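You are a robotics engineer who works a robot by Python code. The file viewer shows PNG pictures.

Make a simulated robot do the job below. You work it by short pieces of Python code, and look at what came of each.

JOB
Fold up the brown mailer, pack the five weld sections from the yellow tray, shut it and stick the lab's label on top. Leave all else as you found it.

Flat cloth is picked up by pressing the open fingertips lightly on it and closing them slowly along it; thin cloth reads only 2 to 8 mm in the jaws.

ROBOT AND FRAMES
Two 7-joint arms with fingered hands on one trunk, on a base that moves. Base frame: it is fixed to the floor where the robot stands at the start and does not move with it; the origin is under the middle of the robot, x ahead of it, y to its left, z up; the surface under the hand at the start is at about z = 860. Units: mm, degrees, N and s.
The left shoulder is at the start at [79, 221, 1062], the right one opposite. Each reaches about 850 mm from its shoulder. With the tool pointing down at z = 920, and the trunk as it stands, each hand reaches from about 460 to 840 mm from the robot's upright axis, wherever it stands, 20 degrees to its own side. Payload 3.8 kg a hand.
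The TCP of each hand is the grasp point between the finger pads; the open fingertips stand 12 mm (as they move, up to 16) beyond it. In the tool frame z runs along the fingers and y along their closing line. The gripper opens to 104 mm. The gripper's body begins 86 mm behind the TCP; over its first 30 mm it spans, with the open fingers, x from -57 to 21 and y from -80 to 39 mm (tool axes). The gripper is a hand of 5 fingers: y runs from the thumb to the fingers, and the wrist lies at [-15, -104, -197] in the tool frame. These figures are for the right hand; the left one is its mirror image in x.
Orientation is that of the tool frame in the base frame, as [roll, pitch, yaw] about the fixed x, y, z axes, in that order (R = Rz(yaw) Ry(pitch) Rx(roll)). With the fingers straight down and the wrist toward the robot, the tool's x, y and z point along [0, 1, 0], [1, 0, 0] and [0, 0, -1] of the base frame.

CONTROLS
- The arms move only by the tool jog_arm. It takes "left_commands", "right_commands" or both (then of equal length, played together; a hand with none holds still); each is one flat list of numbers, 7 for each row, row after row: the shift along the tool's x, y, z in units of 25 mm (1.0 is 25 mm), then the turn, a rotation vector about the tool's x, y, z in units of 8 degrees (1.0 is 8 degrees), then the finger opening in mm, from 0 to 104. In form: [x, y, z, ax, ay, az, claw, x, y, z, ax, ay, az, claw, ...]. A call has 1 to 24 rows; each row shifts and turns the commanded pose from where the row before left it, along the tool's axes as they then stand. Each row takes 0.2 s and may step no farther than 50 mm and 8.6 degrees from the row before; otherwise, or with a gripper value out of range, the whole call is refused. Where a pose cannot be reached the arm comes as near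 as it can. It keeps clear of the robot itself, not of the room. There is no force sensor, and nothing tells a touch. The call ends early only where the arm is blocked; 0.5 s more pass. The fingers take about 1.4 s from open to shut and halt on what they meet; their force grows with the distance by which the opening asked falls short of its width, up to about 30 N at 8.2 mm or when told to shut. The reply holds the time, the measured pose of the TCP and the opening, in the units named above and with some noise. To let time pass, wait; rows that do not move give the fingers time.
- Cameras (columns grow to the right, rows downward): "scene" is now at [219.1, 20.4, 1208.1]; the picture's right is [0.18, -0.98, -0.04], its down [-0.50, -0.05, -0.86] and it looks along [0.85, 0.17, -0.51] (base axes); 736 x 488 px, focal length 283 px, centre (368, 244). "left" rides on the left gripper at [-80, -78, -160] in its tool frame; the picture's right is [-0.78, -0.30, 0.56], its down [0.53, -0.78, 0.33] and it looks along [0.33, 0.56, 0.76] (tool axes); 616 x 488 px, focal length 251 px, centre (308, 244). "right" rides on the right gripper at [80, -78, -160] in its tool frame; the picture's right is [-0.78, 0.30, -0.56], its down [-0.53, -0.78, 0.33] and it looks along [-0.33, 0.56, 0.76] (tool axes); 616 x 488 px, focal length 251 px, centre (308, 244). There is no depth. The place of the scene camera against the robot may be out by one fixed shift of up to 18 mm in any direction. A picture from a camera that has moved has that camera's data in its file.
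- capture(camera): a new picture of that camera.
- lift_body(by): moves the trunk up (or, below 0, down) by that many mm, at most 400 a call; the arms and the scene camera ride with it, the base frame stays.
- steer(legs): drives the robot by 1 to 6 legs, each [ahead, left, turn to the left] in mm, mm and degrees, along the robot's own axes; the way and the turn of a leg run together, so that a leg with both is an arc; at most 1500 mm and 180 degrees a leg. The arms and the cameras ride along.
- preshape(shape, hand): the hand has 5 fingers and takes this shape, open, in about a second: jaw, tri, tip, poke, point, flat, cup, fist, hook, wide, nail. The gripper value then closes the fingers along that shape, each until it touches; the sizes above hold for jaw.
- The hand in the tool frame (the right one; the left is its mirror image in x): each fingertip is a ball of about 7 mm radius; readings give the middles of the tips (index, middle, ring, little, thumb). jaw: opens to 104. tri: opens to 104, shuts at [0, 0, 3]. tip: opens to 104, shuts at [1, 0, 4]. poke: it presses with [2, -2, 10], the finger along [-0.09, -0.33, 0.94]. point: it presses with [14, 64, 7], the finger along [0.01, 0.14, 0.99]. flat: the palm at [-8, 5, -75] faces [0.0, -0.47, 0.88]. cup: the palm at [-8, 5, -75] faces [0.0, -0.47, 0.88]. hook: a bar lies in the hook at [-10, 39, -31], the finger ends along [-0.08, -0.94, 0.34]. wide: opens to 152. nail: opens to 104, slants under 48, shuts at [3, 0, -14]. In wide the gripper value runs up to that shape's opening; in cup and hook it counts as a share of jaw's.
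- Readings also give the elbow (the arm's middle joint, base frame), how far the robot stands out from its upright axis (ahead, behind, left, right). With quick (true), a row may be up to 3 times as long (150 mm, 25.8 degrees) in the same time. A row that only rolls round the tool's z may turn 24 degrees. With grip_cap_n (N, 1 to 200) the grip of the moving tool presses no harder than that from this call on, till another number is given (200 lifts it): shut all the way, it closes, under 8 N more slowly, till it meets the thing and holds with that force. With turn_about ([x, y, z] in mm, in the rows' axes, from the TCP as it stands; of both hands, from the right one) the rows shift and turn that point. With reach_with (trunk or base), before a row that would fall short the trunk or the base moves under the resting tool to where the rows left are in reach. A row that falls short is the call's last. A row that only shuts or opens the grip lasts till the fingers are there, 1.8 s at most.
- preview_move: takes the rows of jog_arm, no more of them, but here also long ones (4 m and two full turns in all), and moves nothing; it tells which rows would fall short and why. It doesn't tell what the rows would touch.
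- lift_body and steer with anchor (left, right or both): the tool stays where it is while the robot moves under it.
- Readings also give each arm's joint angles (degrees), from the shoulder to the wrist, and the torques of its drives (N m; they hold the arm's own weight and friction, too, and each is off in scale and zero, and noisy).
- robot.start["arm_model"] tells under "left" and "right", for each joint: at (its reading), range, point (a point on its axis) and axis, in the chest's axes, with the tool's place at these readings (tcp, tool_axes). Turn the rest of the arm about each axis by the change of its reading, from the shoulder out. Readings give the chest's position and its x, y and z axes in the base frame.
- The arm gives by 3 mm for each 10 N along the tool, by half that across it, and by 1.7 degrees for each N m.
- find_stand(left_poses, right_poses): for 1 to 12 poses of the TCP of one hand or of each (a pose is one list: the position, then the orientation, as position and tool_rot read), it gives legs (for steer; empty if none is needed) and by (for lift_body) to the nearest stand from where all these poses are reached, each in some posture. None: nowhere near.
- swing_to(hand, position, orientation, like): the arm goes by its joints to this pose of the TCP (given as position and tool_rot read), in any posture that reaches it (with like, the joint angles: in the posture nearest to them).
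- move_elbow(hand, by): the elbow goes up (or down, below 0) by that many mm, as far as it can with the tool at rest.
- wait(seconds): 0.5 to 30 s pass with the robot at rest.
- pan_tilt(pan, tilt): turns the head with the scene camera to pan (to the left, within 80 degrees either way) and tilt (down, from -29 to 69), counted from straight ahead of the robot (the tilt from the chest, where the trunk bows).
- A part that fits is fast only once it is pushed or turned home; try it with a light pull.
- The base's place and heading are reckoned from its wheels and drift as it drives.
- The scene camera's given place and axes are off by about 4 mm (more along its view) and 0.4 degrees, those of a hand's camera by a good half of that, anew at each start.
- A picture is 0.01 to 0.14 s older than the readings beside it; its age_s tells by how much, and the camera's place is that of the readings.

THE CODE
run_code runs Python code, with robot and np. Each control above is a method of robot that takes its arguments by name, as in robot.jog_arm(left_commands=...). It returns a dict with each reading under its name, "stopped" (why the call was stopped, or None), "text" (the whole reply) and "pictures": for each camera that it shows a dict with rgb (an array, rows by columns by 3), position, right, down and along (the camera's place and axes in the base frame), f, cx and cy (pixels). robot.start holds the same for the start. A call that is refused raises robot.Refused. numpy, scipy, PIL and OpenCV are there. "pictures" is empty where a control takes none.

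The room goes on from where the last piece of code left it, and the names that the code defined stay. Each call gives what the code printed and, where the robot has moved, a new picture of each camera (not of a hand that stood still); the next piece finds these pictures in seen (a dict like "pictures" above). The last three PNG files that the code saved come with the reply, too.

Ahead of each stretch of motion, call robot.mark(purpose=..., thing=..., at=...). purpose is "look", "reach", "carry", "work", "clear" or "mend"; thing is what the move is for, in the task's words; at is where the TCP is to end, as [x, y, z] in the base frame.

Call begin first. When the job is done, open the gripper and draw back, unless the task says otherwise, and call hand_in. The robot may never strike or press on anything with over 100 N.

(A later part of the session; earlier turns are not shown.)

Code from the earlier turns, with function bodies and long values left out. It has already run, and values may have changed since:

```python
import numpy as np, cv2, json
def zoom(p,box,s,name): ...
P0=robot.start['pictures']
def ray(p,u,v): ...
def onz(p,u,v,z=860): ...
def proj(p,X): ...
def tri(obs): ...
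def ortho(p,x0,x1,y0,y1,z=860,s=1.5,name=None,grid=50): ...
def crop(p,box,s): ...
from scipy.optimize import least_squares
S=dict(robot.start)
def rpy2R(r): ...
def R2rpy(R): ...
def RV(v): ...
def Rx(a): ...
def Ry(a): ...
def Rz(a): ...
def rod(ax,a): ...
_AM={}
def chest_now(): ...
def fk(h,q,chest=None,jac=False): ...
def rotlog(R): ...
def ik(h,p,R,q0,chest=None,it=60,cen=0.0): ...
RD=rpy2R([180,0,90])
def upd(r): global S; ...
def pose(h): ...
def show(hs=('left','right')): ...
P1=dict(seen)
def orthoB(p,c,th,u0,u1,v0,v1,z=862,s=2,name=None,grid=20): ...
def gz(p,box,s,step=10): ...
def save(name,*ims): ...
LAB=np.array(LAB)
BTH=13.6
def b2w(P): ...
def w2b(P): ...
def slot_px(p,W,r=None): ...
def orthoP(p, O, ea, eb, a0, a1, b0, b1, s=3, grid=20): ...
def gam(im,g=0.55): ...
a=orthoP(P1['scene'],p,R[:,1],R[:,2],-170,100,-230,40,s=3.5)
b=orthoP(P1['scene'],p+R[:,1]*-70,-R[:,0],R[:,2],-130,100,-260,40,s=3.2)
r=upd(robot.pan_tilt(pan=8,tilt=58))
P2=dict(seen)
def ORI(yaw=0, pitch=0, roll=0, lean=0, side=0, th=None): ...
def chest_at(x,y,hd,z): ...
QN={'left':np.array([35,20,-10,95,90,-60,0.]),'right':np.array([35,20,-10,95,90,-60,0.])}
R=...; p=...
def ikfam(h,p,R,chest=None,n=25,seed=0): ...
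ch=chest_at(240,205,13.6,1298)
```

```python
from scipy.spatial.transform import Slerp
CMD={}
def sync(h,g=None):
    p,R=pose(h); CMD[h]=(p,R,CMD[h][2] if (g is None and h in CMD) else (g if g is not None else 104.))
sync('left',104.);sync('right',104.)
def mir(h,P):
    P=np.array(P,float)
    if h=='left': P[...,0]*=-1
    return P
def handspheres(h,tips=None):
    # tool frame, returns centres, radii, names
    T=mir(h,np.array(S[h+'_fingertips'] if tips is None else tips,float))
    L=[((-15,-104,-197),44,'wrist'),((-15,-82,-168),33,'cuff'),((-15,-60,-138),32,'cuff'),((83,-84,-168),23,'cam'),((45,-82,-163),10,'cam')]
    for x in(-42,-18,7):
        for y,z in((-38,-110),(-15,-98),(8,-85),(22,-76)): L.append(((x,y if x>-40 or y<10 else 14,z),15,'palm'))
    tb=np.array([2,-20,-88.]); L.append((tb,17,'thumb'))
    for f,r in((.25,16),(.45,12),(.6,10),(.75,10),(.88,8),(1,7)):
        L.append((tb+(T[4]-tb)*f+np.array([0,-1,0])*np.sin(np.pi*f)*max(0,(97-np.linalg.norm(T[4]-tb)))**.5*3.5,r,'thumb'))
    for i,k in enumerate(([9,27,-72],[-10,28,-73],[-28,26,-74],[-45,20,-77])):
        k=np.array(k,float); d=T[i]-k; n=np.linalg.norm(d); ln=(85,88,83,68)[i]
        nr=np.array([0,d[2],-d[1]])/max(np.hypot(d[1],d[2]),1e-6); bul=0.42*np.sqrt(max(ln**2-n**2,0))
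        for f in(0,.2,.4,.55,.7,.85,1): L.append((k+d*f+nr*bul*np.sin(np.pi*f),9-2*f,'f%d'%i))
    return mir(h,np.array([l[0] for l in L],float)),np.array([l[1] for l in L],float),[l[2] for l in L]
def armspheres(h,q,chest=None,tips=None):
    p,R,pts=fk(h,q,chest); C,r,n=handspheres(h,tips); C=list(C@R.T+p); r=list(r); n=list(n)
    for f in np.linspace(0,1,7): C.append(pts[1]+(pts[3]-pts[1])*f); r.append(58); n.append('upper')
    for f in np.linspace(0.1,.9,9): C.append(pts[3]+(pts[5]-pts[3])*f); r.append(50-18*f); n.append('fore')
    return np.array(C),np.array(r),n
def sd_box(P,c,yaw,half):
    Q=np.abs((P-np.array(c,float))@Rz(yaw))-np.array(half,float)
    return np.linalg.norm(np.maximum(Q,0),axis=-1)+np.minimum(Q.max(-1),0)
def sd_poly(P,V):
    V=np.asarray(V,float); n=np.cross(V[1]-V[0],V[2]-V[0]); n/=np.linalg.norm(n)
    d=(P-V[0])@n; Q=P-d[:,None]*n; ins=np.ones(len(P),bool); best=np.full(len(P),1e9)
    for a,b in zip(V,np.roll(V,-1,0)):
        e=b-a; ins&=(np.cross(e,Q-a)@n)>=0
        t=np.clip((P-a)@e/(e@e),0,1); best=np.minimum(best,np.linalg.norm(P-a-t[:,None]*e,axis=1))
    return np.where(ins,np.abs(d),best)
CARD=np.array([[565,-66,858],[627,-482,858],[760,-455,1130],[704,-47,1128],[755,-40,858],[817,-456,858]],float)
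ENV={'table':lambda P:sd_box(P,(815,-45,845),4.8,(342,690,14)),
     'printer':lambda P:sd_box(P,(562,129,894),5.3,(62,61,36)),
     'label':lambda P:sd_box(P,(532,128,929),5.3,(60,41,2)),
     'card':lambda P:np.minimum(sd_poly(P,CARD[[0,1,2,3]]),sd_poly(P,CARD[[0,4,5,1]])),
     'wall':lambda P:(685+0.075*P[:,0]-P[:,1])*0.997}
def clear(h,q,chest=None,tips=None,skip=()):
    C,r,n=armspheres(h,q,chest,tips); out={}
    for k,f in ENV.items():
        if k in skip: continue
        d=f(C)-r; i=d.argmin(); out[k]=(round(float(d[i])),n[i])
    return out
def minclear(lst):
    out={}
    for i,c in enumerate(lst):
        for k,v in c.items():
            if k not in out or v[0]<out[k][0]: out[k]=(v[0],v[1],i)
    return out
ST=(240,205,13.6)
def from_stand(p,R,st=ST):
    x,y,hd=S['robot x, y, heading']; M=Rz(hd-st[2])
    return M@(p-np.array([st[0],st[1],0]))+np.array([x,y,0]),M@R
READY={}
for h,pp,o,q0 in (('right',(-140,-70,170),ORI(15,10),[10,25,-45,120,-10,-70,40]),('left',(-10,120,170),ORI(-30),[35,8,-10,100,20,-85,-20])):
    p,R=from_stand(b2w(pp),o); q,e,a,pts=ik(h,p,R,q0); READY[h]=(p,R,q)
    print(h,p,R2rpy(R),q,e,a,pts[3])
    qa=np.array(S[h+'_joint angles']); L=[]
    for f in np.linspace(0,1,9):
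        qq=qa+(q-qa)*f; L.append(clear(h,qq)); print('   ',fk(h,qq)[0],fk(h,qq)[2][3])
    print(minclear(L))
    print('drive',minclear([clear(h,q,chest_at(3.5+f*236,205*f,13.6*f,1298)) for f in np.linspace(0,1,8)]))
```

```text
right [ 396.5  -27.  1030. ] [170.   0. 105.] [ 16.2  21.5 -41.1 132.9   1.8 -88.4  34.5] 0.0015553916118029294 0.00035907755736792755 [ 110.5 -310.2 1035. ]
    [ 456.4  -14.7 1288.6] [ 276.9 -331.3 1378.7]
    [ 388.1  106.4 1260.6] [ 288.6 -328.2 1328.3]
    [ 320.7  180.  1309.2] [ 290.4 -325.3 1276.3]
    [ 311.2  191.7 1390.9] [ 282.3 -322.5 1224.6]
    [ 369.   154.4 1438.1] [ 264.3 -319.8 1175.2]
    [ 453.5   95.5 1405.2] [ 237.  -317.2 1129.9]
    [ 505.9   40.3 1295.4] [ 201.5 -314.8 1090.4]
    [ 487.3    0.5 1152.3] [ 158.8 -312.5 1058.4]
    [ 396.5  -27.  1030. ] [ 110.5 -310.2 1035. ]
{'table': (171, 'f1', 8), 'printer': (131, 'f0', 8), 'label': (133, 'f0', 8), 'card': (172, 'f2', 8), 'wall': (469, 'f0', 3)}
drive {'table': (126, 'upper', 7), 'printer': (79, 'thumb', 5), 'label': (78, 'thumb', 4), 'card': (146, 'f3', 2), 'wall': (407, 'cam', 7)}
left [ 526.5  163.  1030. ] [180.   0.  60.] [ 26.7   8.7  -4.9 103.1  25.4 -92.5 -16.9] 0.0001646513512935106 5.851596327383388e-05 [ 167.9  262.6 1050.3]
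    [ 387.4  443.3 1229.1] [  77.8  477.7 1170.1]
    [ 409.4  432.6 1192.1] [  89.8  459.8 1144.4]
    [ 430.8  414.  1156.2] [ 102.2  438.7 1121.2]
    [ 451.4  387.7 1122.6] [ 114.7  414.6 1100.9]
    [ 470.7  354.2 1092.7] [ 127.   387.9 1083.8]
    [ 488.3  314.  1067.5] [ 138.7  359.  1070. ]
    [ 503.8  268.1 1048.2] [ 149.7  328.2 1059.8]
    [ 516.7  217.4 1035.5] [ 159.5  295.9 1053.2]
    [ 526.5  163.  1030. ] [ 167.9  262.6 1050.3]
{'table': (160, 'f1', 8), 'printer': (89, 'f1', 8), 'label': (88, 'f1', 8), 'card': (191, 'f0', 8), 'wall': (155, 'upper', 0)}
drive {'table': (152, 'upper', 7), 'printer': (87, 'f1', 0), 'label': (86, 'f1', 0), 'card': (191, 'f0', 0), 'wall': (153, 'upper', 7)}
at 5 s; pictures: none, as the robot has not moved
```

```python
def swing(h,p,R,q=None):
    kw=dict(hand=h,position=[float(x) for x in p],orientation=[float(x) for x in R2rpy(R)])
    if q is not None: kw['like']=[float(x) for x in q]
    r=upd(robot.swing_to(**kw)); sync(h); return r
p,R,q=READY['right']
robot.mark(purpose='reach',thing='brown mailer',at=list(map(float,p)))
try:
    r=swing('right',p,R,q); show()
    p,R,q=READY['left']
    robot.mark(purpose='reach',thing='brown mailer',at=list(map(float,p)))
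    r=swing('left',p,R,q); print(r['text'])
except robot.Refused as e: print('refused',e)
```

```text
left [ 387.4  443.  1226.5] [-179.8    0.1   89.9] grip 103.5 jaw q [  16.    58.2   30.5  116.2   65.1 -106.5    8.2] elbow [  75.6  475.9 1169.8]
right [ 397.3  -27.  1030.1] [169.8   0.  104.8] grip 103.9 jaw q [ 15.   20.6 -40.3 132.7   1.  -88.1  33.4] elbow [ 105.6 -306.9 1031.2]
t 9.0 stopped None base [3.5, 0.1, 0.0] chest [-23.6, 0.9, 1301.1]
t: 11.1
left_position: [526.7, 163.1, 1029.8]
left_tool_rot: [180.0, 0.1, 60.2]
left_grip_width: 103.5
left_shape: jaw
left_fingertips: [[-5.9, 57.9, 3.5], [11.6, 59.1, 4.1], [28.0, 60.1, -0.2], [43.3, 56.5, -19.2], [0.2, -58.8, 2.7]]
left_joint angles: [26.9, 10.0, -5.9, 103.0, 26.4, -91.7, -15.8]
left_joint torques: [13.48, 0.06, 0.96, 5.72, 0.26, 0.8, 0.05]
left_elbow: [163.9, 267.3, 1051.5]
right_position: [397.7, -27.0, 1030.2]
right_tool_rot: [169.9, 0.1, 104.9]
right_grip_width: 103.9
right_shape: jaw
right_fingertips: [[5.9, 58.0, 3.7], [-11.1, 59.5, 3.6], [-28.5, 59.0, 0.6], [-43.2, 56.9, -18.9], [-0.1, -59.5, 2.3]]
right_joint angles: [15.2, 20.5, -40.3, 132.7, 1.0, -88.4, 33.3]
right_joint torques: [8.53, 0.36, 2.73, 5.42, -0.48, 0.69, 0.12]
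right_elbow: [105.3, -304.6, 1032.5]
trunk travel left (down, up): [-370.0, 86.0]
robot x, y, heading: [3.5, 0.1, 0.0]
stands out: [608.0, 316.0, 326.0, 376.0]
chest position: [-24.0, 1.4, 1300.0]
chest axes: [[0.9998, 0.0, -0.0213], [0.0, 1.0, -0.0002], [0.0213, 0.0002, 0.9998]]
head pan, tilt: [8.1, 57.9]
at 11 s; pictures: scene, right, left
```

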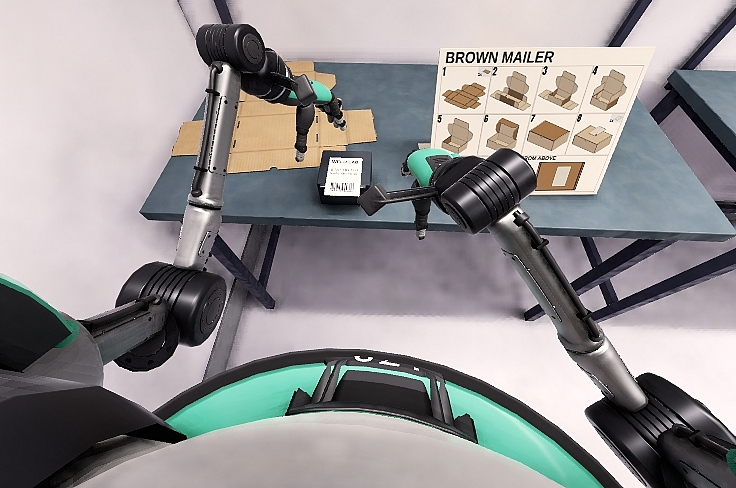

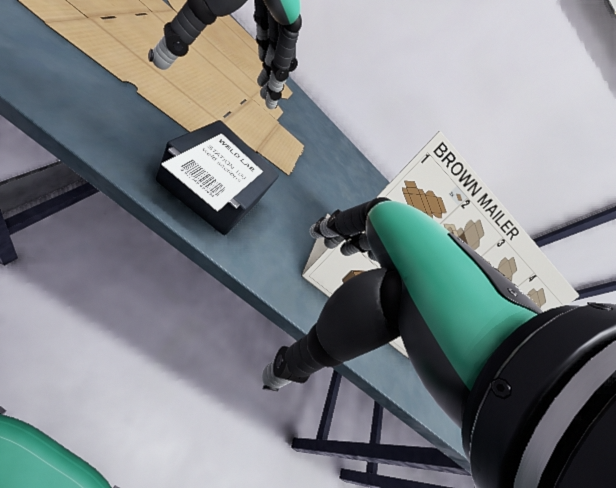

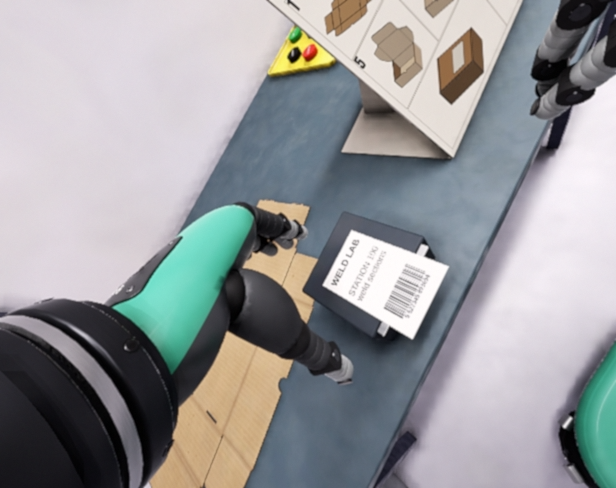

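```python
P3=dict(seen)
def patch(p,X,e1,e2,half,s):
    n=int(half*s); g=(np.arange(-n,n+1))/s
    A,B=np.meshgrid(g,g); W=X+A[...,None]*e1+B[...,None]*e2
    if ((W-p['position'])@p['along']).min()<20: return None
    uv=proj(p,W).astype(np.float32); H,Wd=p['rgb'].shape[:2]
    if uv[...,0].min()<1 or uv[...,1].min()<1 or uv[...,0].max()>Wd-1 or uv[...,1].max()>H-1: return None
    gr=p['rgb'].astype(np.float32)@np.array([.6,.3,.1],np.float32)
    return cv2.GaussianBlur(cv2.remap(gr,uv[...,0]-.5,uv[...,1]-.5,cv2.INTER_CUBIC),(0,0),1.2*s)
def match(ref,p,X,e1,e2,half=14,srch=14,s=2,thr=0.9):
    a=patch(ref,X,e1,e2,half,s); b=patch(p,X,e1,e2,half+srch,s)
    if a is None or b is None: return None
    m=cv2.matchTemplate(b,a,cv2.TM_CCOEFF_NORMED); i,j=np.unravel_index(m.argmax(),m.shape)
    if m[i,j]<thr or min(i,j)<1 or max(i,j)>m.shape[0]-2: return None
    f=lambda l,c,r:0.5*(l-r)/(l-2*c+r)
    dj=j+f(*m[i,j-1:j+2])-srch*s; di=i+f(*m[i-1:i+2,j])-srch*s
    return proj(p,X+e1*dj/s+e2*di/s)
PICS=[(k,p) for P in (P0,P1,{'scene':P2['scene']},P3) for k,p in P.items()]
ex,ey=np.eye(3)[0],np.eye(3)[1]
FE=[]
for u,v in [(42,116),(-42,116),(42,-116),(-42,-116),(-152,0),(-74,-283),(73,-283),(138,-194),(138,194),(157,-118),(157,118),(280,-181),(280,181),(-80,-197),(80,-197),(-138,194),(-80,197),(305,-112),(305,112)]:
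    FE.append((P1['left'],b2w([u,v,0])+[-3,2,0],ex,ey,'blank',20 if abs(u)==42 else 14))
for X in LAB: FE.append((P3['left'],X,ex,ey,'label',12))
FE.append((P3['left'],LAB.mean(0)*.5+(LAB[0]+LAB[1])*.25+[12,0,0],ex,ey,'label',16))
c1=CARD[1]-CARD[0];c1/=np.linalg.norm(c1); c2=CARD[3]-CARD[0]; c2-=c1*(c2@c1); c2/=np.linalg.norm(c2)
for a,b in ((55,120),(55,210),(100,45),(160,210),(260,210),(365,210),(160,120),(260,120),(60,275),(200,275),(315,45)):
    FE.append((P2['scene'],CARD[0]+c1*a+c2*b,c1,c2,'card',28))
OBS=[]
for fi,(ref,X,e1,e2,kind,hf) in enumerate(FE):
    o=[]
    for pi,(k,p) in enumerate(PICS):
        uv=match(ref,p,X,e1,e2,hf,thr=0.88)
        if uv is not None: o.append((fi,pi,uv))
    if len(o)>=3: OBS+=o
    print(fi,kind,[x[1] for x in o],end=' | ')
def camR(p): return np.stack([p['right'],p['down'],p['along']],1)
def corr(p,c):
    R=camR(p); q=dict(p); R2=R@RV(c[3:6]); q['position']=p['position']+R@c[:3]; q['right'],q['down'],q['along']=R2.T; return q
fis=sorted({o[0] for o in OBS}); KI={'scene':0,'left':1,'right':2}
def res(x):
    C=x[:18].reshape(3,6); N=x[18:18+6*len(PICS)].reshape(-1,6); X=x[18+6*len(PICS):].reshape(-1,3)
    pc=[corr(p,C[KI[k]]+N[i]) for i,(k,p) in enumerate(PICS)]
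    r=[(proj(pc[pi],X[fis.index(fi)])-uv)/0.3 for fi,pi,uv in OBS]
    return np.concatenate(r+[C[0]/[8,8,8,.4,.4,.4],C[1]/[2,2,3,.25,.25,.25],C[2]/[2,2,3,.25,.25,.25],(N/[.4,.4,.4,.08,.08,.08]).ravel()])
x0=np.r_[np.zeros(18+6*len(PICS)),np.concatenate([FE[i][1] for i in fis])]
sol=least_squares(res,x0,loss='soft_l1'); x=sol.x
np.set_printoptions(precision=2)
print(); print(x[:18].reshape(3,6)); print('rms',np.median(np.abs(res(x)[:2*len(OBS)]))*.3)
XX=x[18+6*len(PICS):].reshape(-1,3)
for i,X in zip(fis,XX): print(i,FE[i][4],X,w2b(X))
np.set_printoptions(precision=1)
```

```text
0 blank [0, 2, 3, 4, 5, 6] | 1 blank [0, 2, 3, 5, 6, 9] | 2 blank [0, 1, 2, 3, 4, 5, 6, 8] | 3 blank [0, 1, 2, 3, 4, 5, 6, 7, 8] | 4 blank [0, 2, 3, 4, 5, 6, 7, 8, 9] | 5 blank [0, 1, 3, 4, 5, 6, 7, 8, 9] | 6 blank [0, 1, 3, 4, 5, 6, 7, 8, 9] | 7 blank [0, 1, 2, 3, 4, 5, 6, 8] | 8 blank [0, 2, 3, 5, 6] | 9 blank [0, 1, 2, 3, 4, 5, 6] | 10 blank [0, 2, 3, 4, 5, 6] | 11 blank [0, 1, 2, 3, 4, 5, 6, 7, 8] | 12 blank [0, 2, 3, 5, 6] | 13 blank [1, 2, 3, 4, 5, 6, 7, 9] | 14 blank [0, 1, 2, 3, 4, 5, 6, 8] | 15 blank [0, 3, 5, 6] | 16 blank [0, 3, 5, 6] | 17 blank [0, 2, 3, 4, 5, 6, 7] | 18 blank [0, 2, 3, 4, 5, 6] | 19 label [0, 1, 3, 4, 5, 6, 7, 8, 9] | 20 label [0, 1, 3, 4, 5, 6, 7, 8, 9] | 21 label [0, 1, 4, 6, 7, 8, 9] | 22 label [0, 1, 3, 4, 5, 6, 7, 8, 9] | 23 label [0, 1, 3, 4, 5, 6, 7, 8, 9] | 24 card [0, 3, 4, 6, 9] | 25 card [3, 4, 6, 7] | 26 card [0, 3, 4, 6, 9] | 27 card [0, 3, 4, 6, 7] | 28 card [0, 3, 6, 7] | 29 card [3, 6, 7] | 30 card [0, 3, 4, 6] | 31 card [0, 3, 6, 7] | 32 card [1, 3, 6, 7, 8] | 33 card [0, 1, 3, 6, 7, 8] | 34 card [0, 3, 6, 7] | 
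[[ 1.78 -1.2  -2.9  -0.22 -0.06  0.19]
 [-3.67 -1.98 -4.75 -0.14  0.22  0.04]
 [-2.72 -3.94  3.85 -0.09 -0.23 -0.08]]
rms 0.05990093263403651
0 blank [757.45 493.83 860.95] [ 37.84 116.19   0.95]
1 blank [675.51 474.05 861.46] [-46.46 116.24   1.46]
2 blank [812.02 267.42 861.03] [  37.64 -116.7     1.03]
3 blank [729.57 247.47 861.4 ] [ -47.2  -116.71    1.4 ]
4 blank [596.12 335.28 861.67] [-156.25    0.02    1.67]
5 blank [738.45  76.76 861.82] [ -78.7  -284.72    1.82]
6 blank [880.97 111.79 861.33] [  68.06 -284.19    1.33]
7 blank [923.58 213.96 860.81] [ 133.5  -194.9     0.81]
8 blank [832.54 592.1  860.5 ] [133.93 194.05   0.5 ]
9 blank [924.47 292.54 860.82] [ 152.84 -118.73    0.82]
10 blank [869.02 522.8  860.63] [153.09 118.11   0.63]
11 blank [1057.19  259.94  861.07] [ 274.17 -181.63    1.07]
12 blank [973.72 612.43 859.9 ] [275.92 180.62  -0.1 ]
13 blank [712.46 159.6  861.6 ] [ -84.49 -198.09    1.6 ]
14 blank [868.17 197.54 860.96] [  75.78 -197.83    0.96]
15 blank [564.35 527.77 861.54] [-141.88  194.59    1.54]
16 blank [620.23 544.32 861.12] [-83.67 197.53   1.12]
17 blank [1066.15  332.99  860.55] [ 300.05 -112.73    0.55]
18 blank [1012.82  550.78  860.78] [299.44 111.5    0.78]
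19 label [587.64 173.44 933.4 ] [-202.56 -155.28   73.4 ]
20 label [594.45  94.93 934.02] [-214.4  -233.19   74.02]
21 label [477.35  84.14 932.67] [-330.75 -216.14   72.67]
22 label [469.97 162.63 933.6 ] [-319.46 -138.13   73.6 ]
23 label [573.53 131.25 934.5 ] [-226.19 -192.97   74.5 ]
24 card [ 625.19 -114.56  964.43] [-233.78 -444.04  104.43]
25 card [ 671.28 -109.48 1041.15] [-187.79 -449.94  181.15]
26 card [ 595.19 -163.26  900.09] [-274.39 -484.32   40.09]
27 card [ 684.79 -213.44 1042.17] [-199.1  -554.17  182.17]
28 card [ 699.35 -312.96 1041.92] [-208.35 -654.31  181.92]
29 card [ 714.24 -417.02 1041.99] [-218.34 -758.96  181.99]
30 card [ 640.15 -217.98  964.48] [-243.55 -548.08  104.48]
31 card [ 654.18 -316.72  964.86] [-253.13 -647.34  104.86]
32 card [ 702.92 -110.38 1098.86] [-157.25 -458.26  238.86]
33 card [ 723.51 -250.24 1098.51] [-170.12 -599.04  238.51]
34 card [ 625.5  -374.44  900.41] [-294.58 -696.7    40.41]
at 11 s; pictures: none, as the robot has not moved
```

```python
CAL={k:x[:18].reshape(3,6)[i].copy() for k,i in KI.items()}
BA0=dict(x=x.copy(),XX=XX.copy(),fis=list(fis))
def C_(k,p): return corr(p,CAL[k])
def pics(): return {k:C_(k,p) for k,p in seen.items()}
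def drawtips(p,hs,box,s):
    im=gam(crop(p,box,s),0.7).copy()
    for h in hs:
        t,R=pose(h)
        for T in np.array(S[h+'_fingertips']):
            X=t+R@T; uv=proj(p,X); d=(X-p['position'])@p['along']
            if d<10: continue
            c=((uv-box[:2])*s).astype(int); cv2.circle(im,tuple(map(int,c)),int(7*p['f']/d*s),(255,0,0),1)
    return im
Q3={k:C_(k,p) for k,p in P3.items()}
save('a.png',drawtips(Q3['right'],['right'],(250,190,380,400),4),drawtips(P3['right'],['right'],(250,190,380,400),4),drawtips(Q3['left'],['left'],(240,190,370,400),4))
save('b.png',drawtips(Q3['right'],['left'],(135,0,310,125),4),drawtips(Q3['left'],['right'],(515,20,616,130),4),drawtips(Q3['scene'],['left'],(280,90,360,170),5))
BC=np.array([743.6,370.7]);BTH=13.6;ZT=859.
```

```text
at 11 s; pictures: a.png, b.png
```

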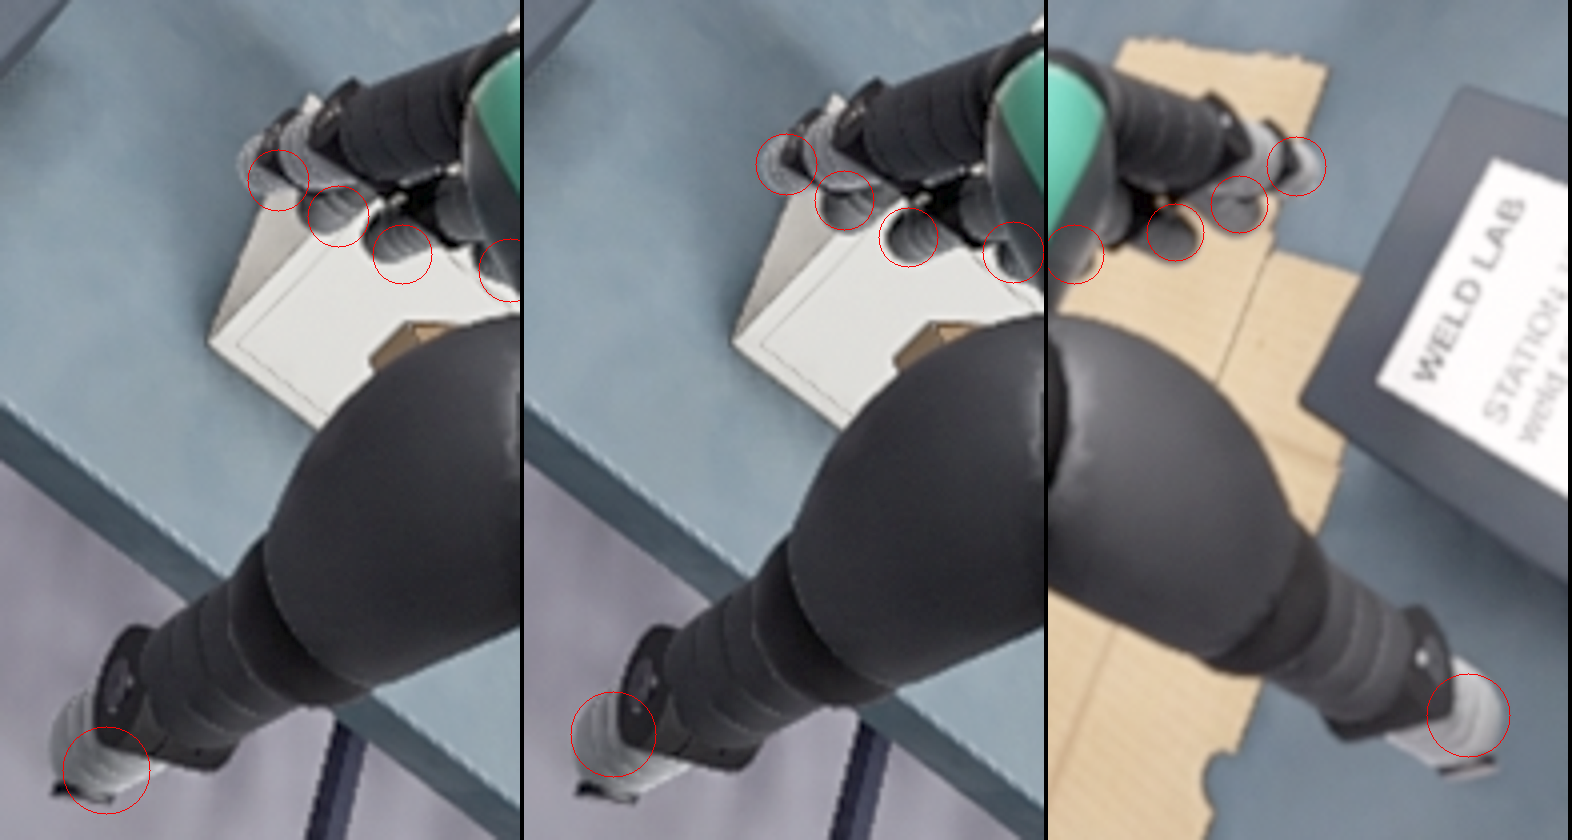

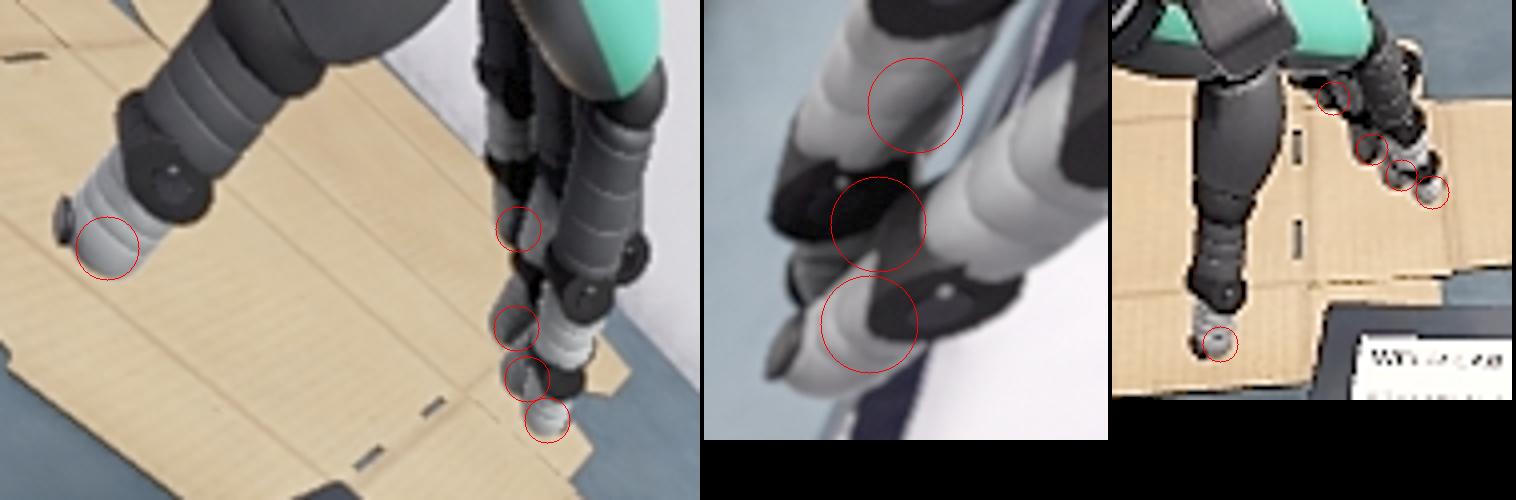

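```python
def tipsW(h,St=None):
    St=St or S
    return np.array(St[h+'_position'])+np.array(St[h+'_fingertips'])@rpy2R(St[h+'_tool_rot']).T
TL,TR=tipsW('left'),tipsW('right')
names=[k for k,p in PICS]; iS,iR,iL=[7+list(P3).index(k) for k in('scene','right','left')]
TOBS=[(iR,TR[4],(273.5,375.5),1.5),(iR,TR[0],(315.7,231.3),.7),(iR,TR[1],(330.5,242),.7),(iR,TR[2],(347,249.3),.7),
(iL,TL[0],(302.2,232),.7),(iL,TL[1],(287.7,242),.7),(iL,TL[2],(271.2,249.3),.7),(iL,TL[4],(344.2,369.5),1.5),
(iR,TL[4],(161.5,61.5),1),(iR,TL[0],(271.7,104.7),.7),(iL,TR[0],(544.5,108),2),(iS,TL[4],(300.2,158.2),.5),(iS,TL[0],(344.2,128.2),.5)]
def res2(x):
    C=x[:18].reshape(3,6); N=x[18:18+6*len(PICS)].reshape(-1,6)
    r=[(proj(corr(PICS[i][1],C[KI[PICS[i][0]]]+N[i]),X)-uv)/s for i,X,uv,s in TOBS]
    return np.concatenate([res(x)]+r)
sol=least_squares(res2,BA0['x'],loss='soft_l1',f_scale=2); x=sol.x
np.set_printoptions(precision=2)
print(x[:18].reshape(3,6)); print(x[18:18+6*len(PICS)].reshape(-1,6)); print(res2(x)[-26:].reshape(-1,2).T)
XX=x[18+6*len(PICS):].reshape(-1,3)
CAL={k:x[:18].reshape(3,6)[i].copy() for k,i in KI.items()}
BC=XX[:4,:2].mean(0); print(BC, XX[:19,2])
for i,X in zip(fis,XX):
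    if i<24: print(i,FE[i][4],X,w2b(X))
np.set_printoptions(precision=1)
BA1=dict(x=x.copy(),XX=XX.copy())
```

```text
[[ 3.55 -1.43 -5.99 -0.24 -0.06  0.16]
 [-2.18 -3.02 -8.24 -0.16  0.25  0.03]
 [-0.17 -1.92  1.21 -0.11 -0.26 -0.12]]
[[-0.15 -0.32 -0.4   0.05 -0.01 -0.01]
 [ 0.3  -0.24  0.16 -0.01  0.09 -0.05]
 [-0.01  0.16 -0.17 -0.01 -0.02 -0.01]
 [-0.04 -0.76 -0.07  0.12 -0.02 -0.02]
 [-0.33 -0.2   0.18 -0.   -0.07  0.01]
 [ 0.36 -0.12  0.14 -0.03  0.17  0.05]
 [ 0.03  0.45  0.21 -0.08  0.02  0.01]
 [ 0.16  0.55  0.22 -0.1   0.01  0.03]
 [ 0.01  0.39 -0.34  0.   -0.04  0.03]
 [-0.45 -0.14 -0.05  0.02 -0.09 -0.03]]
[[-0.01  1.86  1.77  0.87 -1.07 -0.49  0.57 -0.84 -0.21 -1.98  2.3   1.39 -2.11]
 [ 0.34  1.53 -0.95  2.1   1.68  0.75  0.07 -0.88  0.21 -0.58 -0.6   0.56 -0.02]]
[740.7  368.05] [863.59 864.03 863.55 863.94 864.36 864.31 863.8  863.2  862.96 863.3  863.15 863.39 862.29 864.06 863.38 863.83 863.44 862.79 863.17]
0 blank [754.37 490.98 863.59] [ 42.2  116.27   4.59]
1 blank [672.63 471.18 864.03] [-41.92 116.24   5.03]
2 blank [809.08 265.01 863.55] [  42.24 -116.23    4.55]
3 blank [726.72 245.04 863.94] [ -42.51 -116.28    4.94]
4 blank [593.34 332.65 864.36] [-151.55    0.24    5.36]
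5 blank [735.82  74.5  864.31] [ -73.77 -284.17    5.31]
6 blank [878.12 109.54 863.8 ] [  72.78 -283.58    4.8 ]
7 blank [920.66 211.67 863.2 ] [ 138.14 -194.32    4.2 ]
8 blank [829.41 589.11 862.96] [138.2  194.     3.96]
9 blank [921.36 290.17 863.3 ] [ 157.28 -118.18    4.3 ]
10 blank [865.83 519.98 863.15] [157.34 118.24   4.15]
11 blank [1054.02  257.63  863.39] [ 278.57 -181.01    4.39]
12 blank [970.37 609.48 862.29] [280.   180.65   3.29]
13 blank [709.81 157.28 864.06] [ -79.59 -197.6     5.06]
14 blank [865.3  195.25 863.38] [  80.47 -197.26    4.38]
15 blank [561.76 525.01 863.83] [-137.01  194.63    4.83]
16 blank [617.58 541.53 863.44] [-78.88 197.57   4.44]
17 blank [1063.02  330.56  862.79] [ 304.47 -112.24    3.79]
18 blank [1009.48  547.99  863.17] [303.56 111.69   4.17]
19 label [585.06 171.09 935.88] [-197.59 -154.84   76.88]
20 label [591.96  92.63 936.42] [-209.33 -232.72   77.42]
21 label [474.85  81.81 935.21] [-325.7  -215.7    76.21]
22 label [467.47 160.29 936.02] [-314.42 -137.69   77.02]
23 label [571.01 128.93 936.95] [-221.16 -192.52   77.95]
at 11 s; pictures: none, as the robot has not moved
```

```python
ZT=860.5
def drive(x,y,hd,anchor=None):
    x0,y0,h0=S['robot x, y, heading']; dt=hd-h0
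    d=Rz(-(h0+dt/2))@np.array([x-x0,y-y0,0.]); k=1 if abs(dt)<.1 else np.radians(dt/2)/np.sin(np.radians(dt/2))
    kw=dict(legs=[[float(d[0]*k),float(d[1]*k),float(dt)]])
    if anchor: kw['anchor']=anchor
    r=upd(robot.steer(**kw)); sync('left');sync('right'); return r
robot.mark(purpose='reach',thing='brown mailer',at=[float(v) for v in b2w((-140,-70,170))])
r=drive(236,203,13.6); print(r['text'])
```

```text
t: 13.8
left_position: [703.7, 494.0, 1030.0]
left_tool_rot: [-180.0, 0.0, 74.2]
left_grip_width: 103.5
left_shape: jaw
left_fingertips: [[-5.9, 57.9, 3.5], [11.6, 59.1, 4.1], [28.0, 60.1, -0.2], [43.3, 56.5, -19.2], [0.2, -58.8, 2.7]]
left_joint angles: [27.0, 10.0, -5.9, 102.9, 26.5, -91.8, -15.8]
left_joint torques: [13.17, 0.06, 1.28, 6.23, 0.1, 0.8, 0.03]
left_elbow: [329.0, 507.8, 1052.8]
right_position: [624.1, 277.4, 1030.8]
right_tool_rot: [170.0, 0.0, 119.0]
right_grip_width: 103.9
right_shape: jaw
right_fingertips: [[5.9, 58.0, 3.7], [-11.1, 59.5, 3.6], [-28.5, 59.0, 0.6], [-43.2, 56.9, -18.9], [-0.1, -59.5, 2.3]]
right_joint angles: [15.2, 20.4, -40.3, 132.7, 1.0, -88.4, 33.3]
right_joint torques: [7.99, 0.69, 2.63, 5.48, -0.53, 0.79, 0.13]
right_elbow: [411.3, -60.1, 1033.7]
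trunk travel left (down, up): [-370.0, 86.0]
robot x, y, heading: [232.2, 209.0, 14.1]
stands out: [607.0, 390.0, 325.0, 377.0]
chest position: [208.8, 200.3, 1298.9]
chest axes: [[0.9696, 0.2439, -0.0201], [-0.2439, 0.9698, 0.0008], [0.0197, 0.0041, 0.9998]]
head pan, tilt: [8.1, 57.9]
at 14 s; pictures: scene, right, left
```

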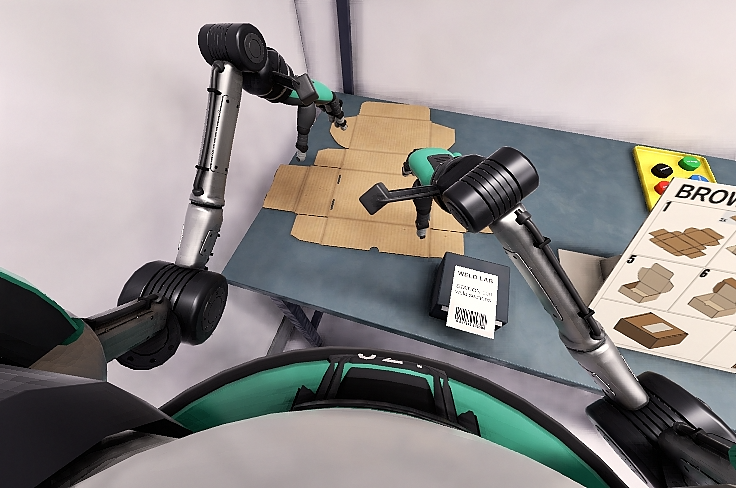

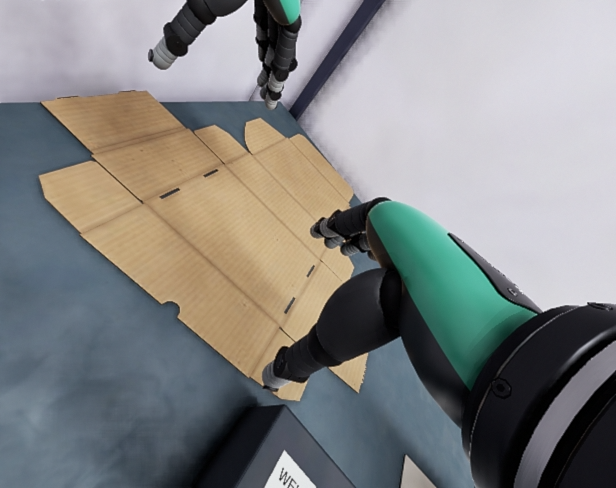

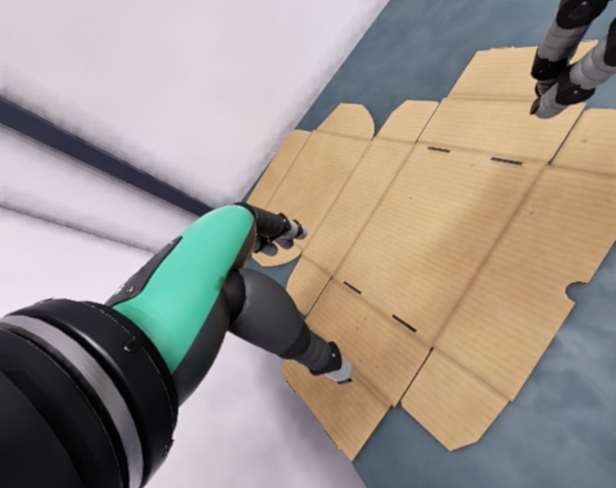

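```python
P4=pics()
def fit_slots(Q,z=863.5,keys=('left','right','scene'),verbose=True):
    A=[];B=[]
    for su in (42,-42):
        for sv in (116.2,-116.2):
            X=b2w([su,sv,0]);X[2]=z; obs=[]
            for k in keys:
                if k not in Q: continue
                uv=match(C_('left',P1['left']) if False else REFB,Q[k],X,ex,ey) if False else None
    return None
a=orthoB(P4['right'],BC,BTH,-180,200,-300,300,z=863.5,s=2.5,name='a.png')
b=orthoB(P4['left'],BC,BTH,-180,330,-300,300,z=863.5,s=2.5,name='b.png')
save('c.png',gz(P4['right'],(30,80,200,250),5),gz(P4['left'],(470,30,616,200),5))
```

```text
at 14 s; pictures: a.png, b.png, c.png
```

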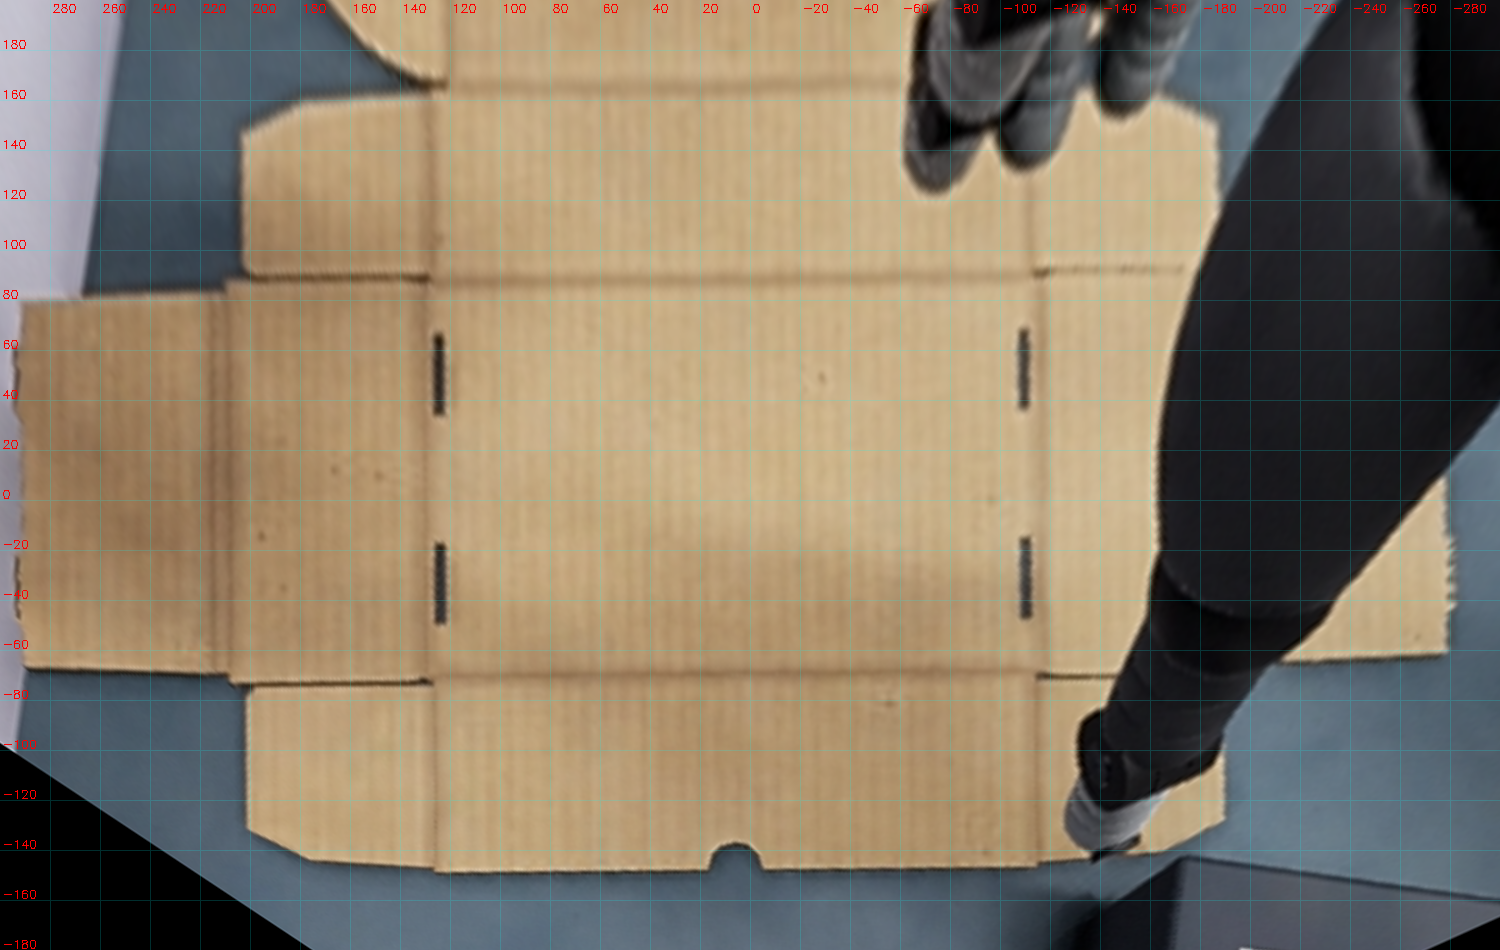

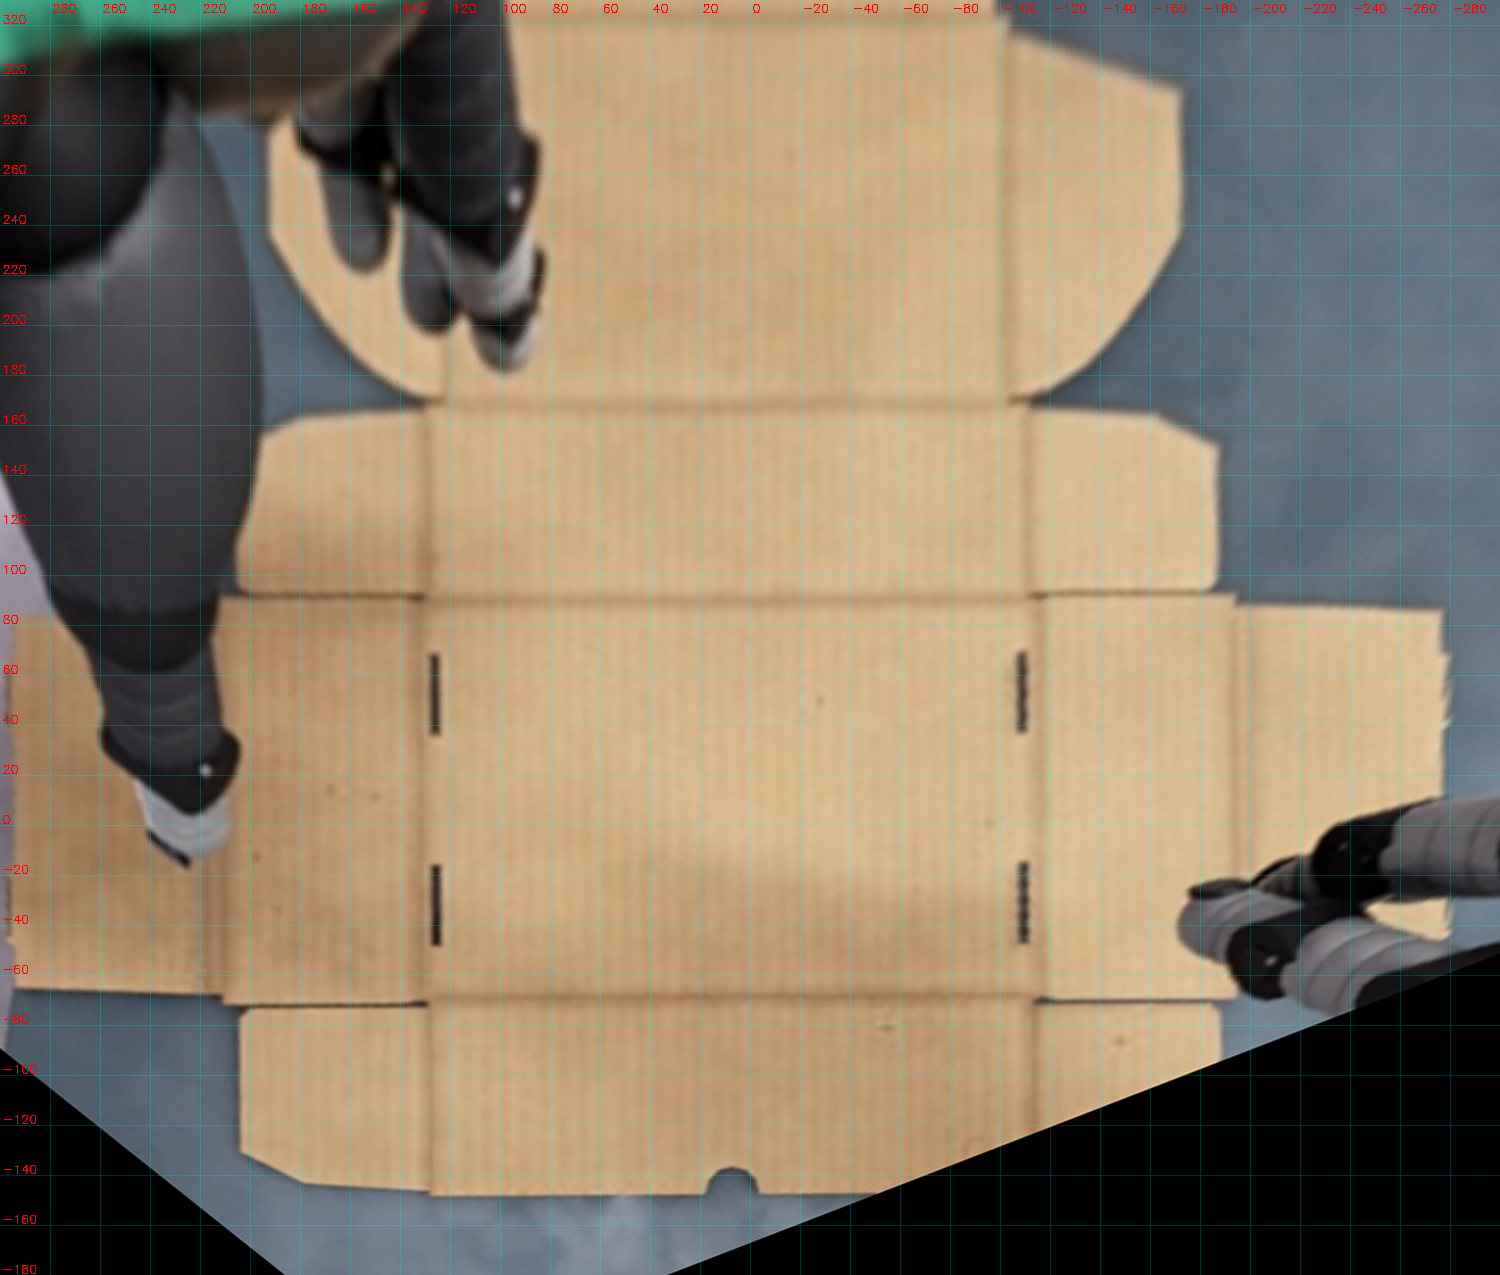

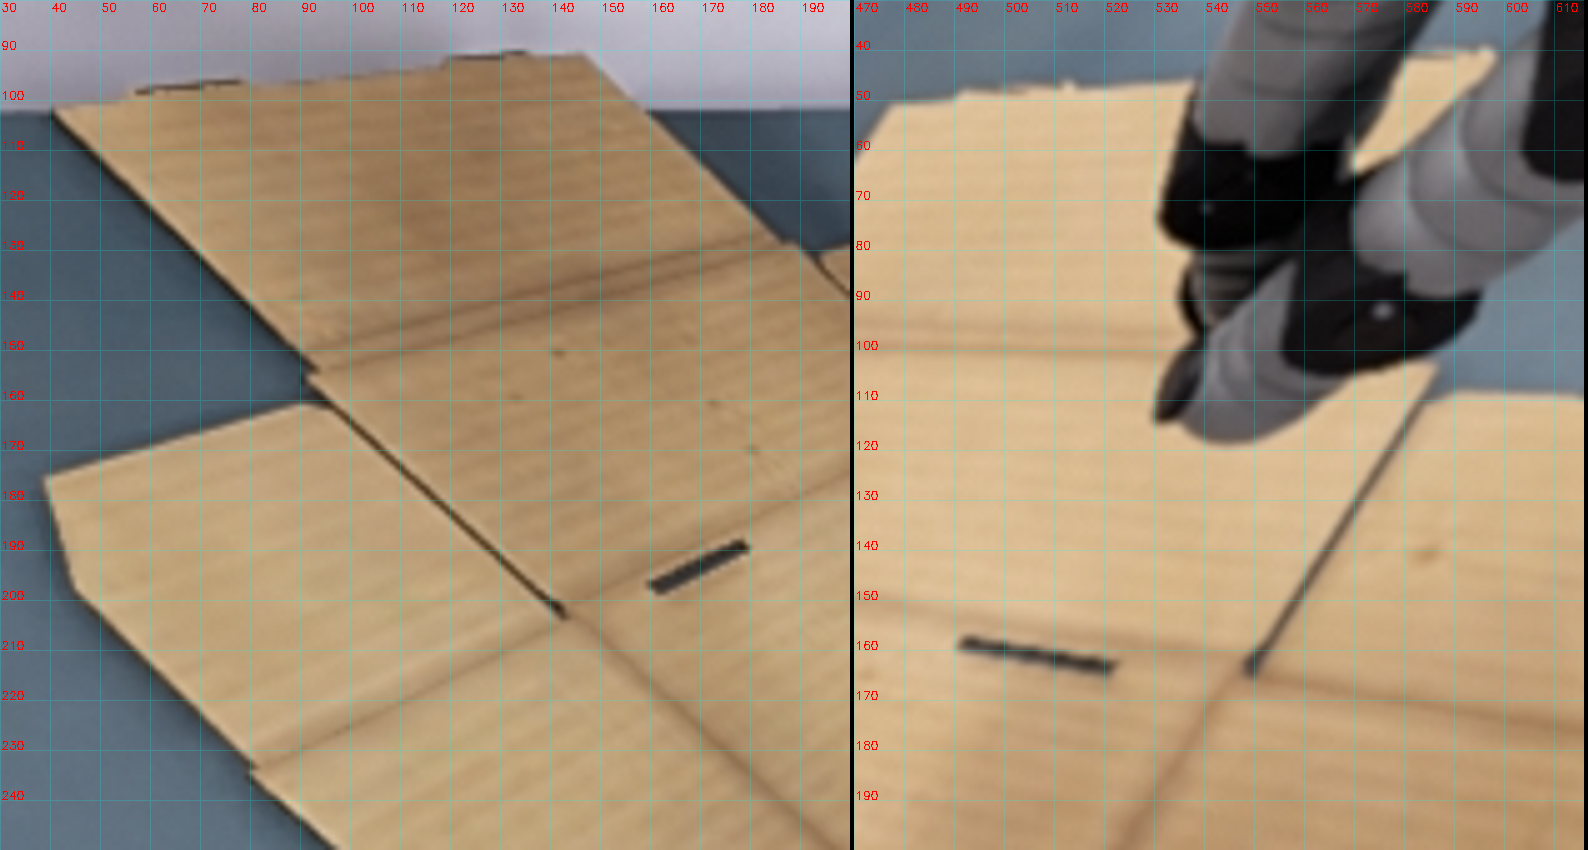

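```python
BCold,BTHold=BC.copy(),13.6
BC=b2w([10,8,0])[:2]; BTH=14.0
def slotfit(Q,keys=('left','right','scene'),slots=None,fixz=None):
    obs=[]
    for su,sv in slots or [(42,116.5),(-42,116.5),(42,-116.5),(-42,-116.5)]:
        for k in keys:
            p=Q[k]; X=b2w([su,sv,3])
            g=np.arange(-60,61)/2.; A,B=np.meshgrid(g,g[40:81],indexing='ij')
            W=b2w(np.stack([su+A,sv+B,np.full_like(A,3)],-1)); uv=proj(p,W).astype(np.float32)
            if uv.min()<1 or uv[...,0].max()>p['rgb'].shape[1]-1 or uv[...,1].max()>487: continue
            im=cv2.remap(p['rgb'][...,0].astype(np.float32),uv[...,0]-.5,uv[...,1]-.5,cv2.INTER_LINEAR)
            med=np.median(im); w=np.clip(med*.75-im,0,None)
            if med<90 or w.sum()==0 or (w>0).mean()>.2 or w[:4].sum()+w[-4:].sum()+w[:,:2].sum()+w[:,-2:].sum()>.05*w.sum(): continue
            obs.append((k,su,sv,proj(p,(W*w[...,None]).sum((0,1))/w.sum())))
    def r(x):
        z=x[3] if fixz is None else fixz
        return np.concatenate([proj(Q[k],Rz(x[2])@np.array([su,sv,0.])+[x[0],x[1],z])-uv for k,su,sv,uv in obs])
    s=least_squares(r,[*BC,BTH,863.5]); print('slots',[(o[0][0],o[1],o[2]) for o in obs],s.x,r(s.x)); return s.x
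xx=slotfit(P4); BC=xx[:2];BTH=xx[2]
DR=dict(R=Rz(BTH-BTHold),a=np.r_[BCold,0],b=np.r_[BC,0])
def to_old(P): return (P-DR['b'])@DR['R']+DR['a']
def to_new(P): return (P-DR['a'])@DR['R'].T+DR['b']
CARD=np.array([[561,-66,860],[623,-482,860],[756,-455,1133],[700,-47,1131],[752,-40,860],[814,-456,860]],float)
ENV0={'table':lambda P:sd_box(P,(815,-75,846.5),4.8,(342,690,14)),
     'printer':lambda P:sd_box(P,(560,127,897),5.3,(62,61,38)),
     'label':lambda P:sd_box(P,(530,126,935),5.3,(60,41,2)),
     'card':lambda P:np.minimum(sd_poly(P,CARD[[0,1,2,3]]),sd_poly(P,CARD[[0,4,5,1]])),
     'wall':lambda P:(685+0.075*P[:,0]-P[:,1])*0.997}
ENV={k:(lambda P,f=f:f(to_old(P))) for k,f in ENV0.items()}
# panel model
T_=2.5
def panels(a):
    g=lambda k:a.get(k,0.)
    def H(ax,ang,pt):
        M=np.eye(4);M[:3,:3]=RV(np.array(ax,float)*ang);M[:3,3]=np.array(pt,float)-M[:3,:3]@np.array(pt,float);return M
    z=T_; out={}
    def add(n,M,poly): out[n]=(np.c_[np.array(poly,float),np.full(len(poly),z),np.ones(len(poly))]@M.T)[:,:3]
    I=np.eye(4); add('bottom',I,[(-79.5,-122.5),(79.5,-122.5),(79.5,122.5),(-79.5,122.5)])
    F=H((0,1,0),g('F'),(-79.5,0,z)); add('F',F,[(-157.5,-120),(-79.5,-120),(-79.5,120),(-157.5,120)])
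    B=H((0,-1,0),g('B'),(79.5,0,z)); add('B',B,[(79.5,-120),(157.5,-120),(157.5,120),(79.5,120)])
    L=B@H((0,-1,0),g('L'),(157.5,0,z)); add('L',L,[(157.5,-112.5),(312,-112.5),(312,112.5),(157.5,112.5)])
    K=L@H((0,-1,0),g('K'),(312,0,z)); add('K',K,[(312,-107.5),(366,-107.5),(384,-96),(384,96),(366,107.5),(312,107.5)])
    for n,s in(('l',1),('r',-1)):
        for w,M,d in(('F',F,-1),('B',B,1)):
            add('e'+w+n,M@H((s,0,0),g('e'+w+n),(0,120*s,z)),[(d*82.5,120*s),(d*82.5,195.5*s),(d*140,195.5*s),(d*153,170*s),(d*156,120*s)])
        So=H((s,0,0),g('S'+n),(0,122.5*s,z)); add('S'+n,So,[(-81,122.5*s),(-81,201*s),(81,201*s),(81,122.5*s)])
        i=g('I'+n); a1=a.get('I1'+n,i/2)
        Sp=So@H((s,0,0),a1,(0,201*s,z)); add('sp'+n,Sp,[(-77.5,201*s),(-77.5,207.5*s),(77.5,207.5*s),(77.5,201*s)])
        In=Sp@H((s,0,0),i-a1,(0,207.5*s,z)); add('I'+n,In,[(-77.5,207.5*s),(-74,284.5*s),(74,284.5*s),(77.5,207.5*s)])
        add('D'+n,L@H((s,0,0),g('D'+n),(0,112.5*s,z)),[(159,112.5*s),(166,133*s),(188,158*s),(226,181.5*s),(282,181.5*s),(305,112.5*s)])
    return out
ANG={}
def overlay(p,a=None,box=None,s=2,hs=(),only=None,g=0.8):
    H,W=p['rgb'].shape[:2]; box=box or (0,0,W,H); im=gam(crop(p,box,s),g).copy()
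    for n,V in panels(ANG if a is None else a).items():
        if only and n not in only: continue
        Wd=b2w(V)
        for A,B in zip(Wd,np.roll(Wd,-1,0)):
            if min((A-p['position'])@p['along'],(B-p['position'])@p['along'])<15: continue
            u=((proj(p,np.array([A,B]))-box[:2])*s*16).astype(int)
            if np.abs(u).max()<1e6: cv2.line(im,tuple(map(int,u[0])),tuple(map(int,u[1])),(255,0,255),1,cv2.LINE_AA,4)
    return im
robot.mark(purpose='reach',thing='brown mailer: front wall',at=[float(v) for v in b2w((-140,-55,20))])
r=upd(robot.preshape(shape='nail',hand='right')); print(S['right_fingertips'],S['right_grip_width'])
save('a.png',overlay(P4['right']),overlay(P4['left'],s=1.3))
```

```text
slots [('l', 42, 116.5), ('r', 42, 116.5), ('s', 42, 116.5), ('l', -42, 116.5), ('r', -42, 116.5), ('s', -42, 116.5), ('l', 42, -116.5), ('r', 42, -116.5), ('l', -42, -116.5), ('r', -42, -116.5)] [747.8 377.9  13.8 864.4] [ 0.8 -0.6  0.4 -0.5 -0.4  0.7  0.5 -0.9  0.2 -0.8 -0.6  1.1  0.6  0.  -0.3 -0.4 -0.1  0.1 -0.3 -1.2]
[[-0.3, 55.8, 3.1], [-8.9, -3.0, -43.0], [-24.7, -7.1, -52.9], [-36.1, -8.8, -57.0], [-0.1, -59.5, 2.3]] 101.5
at 15 s; pictures: scene
```

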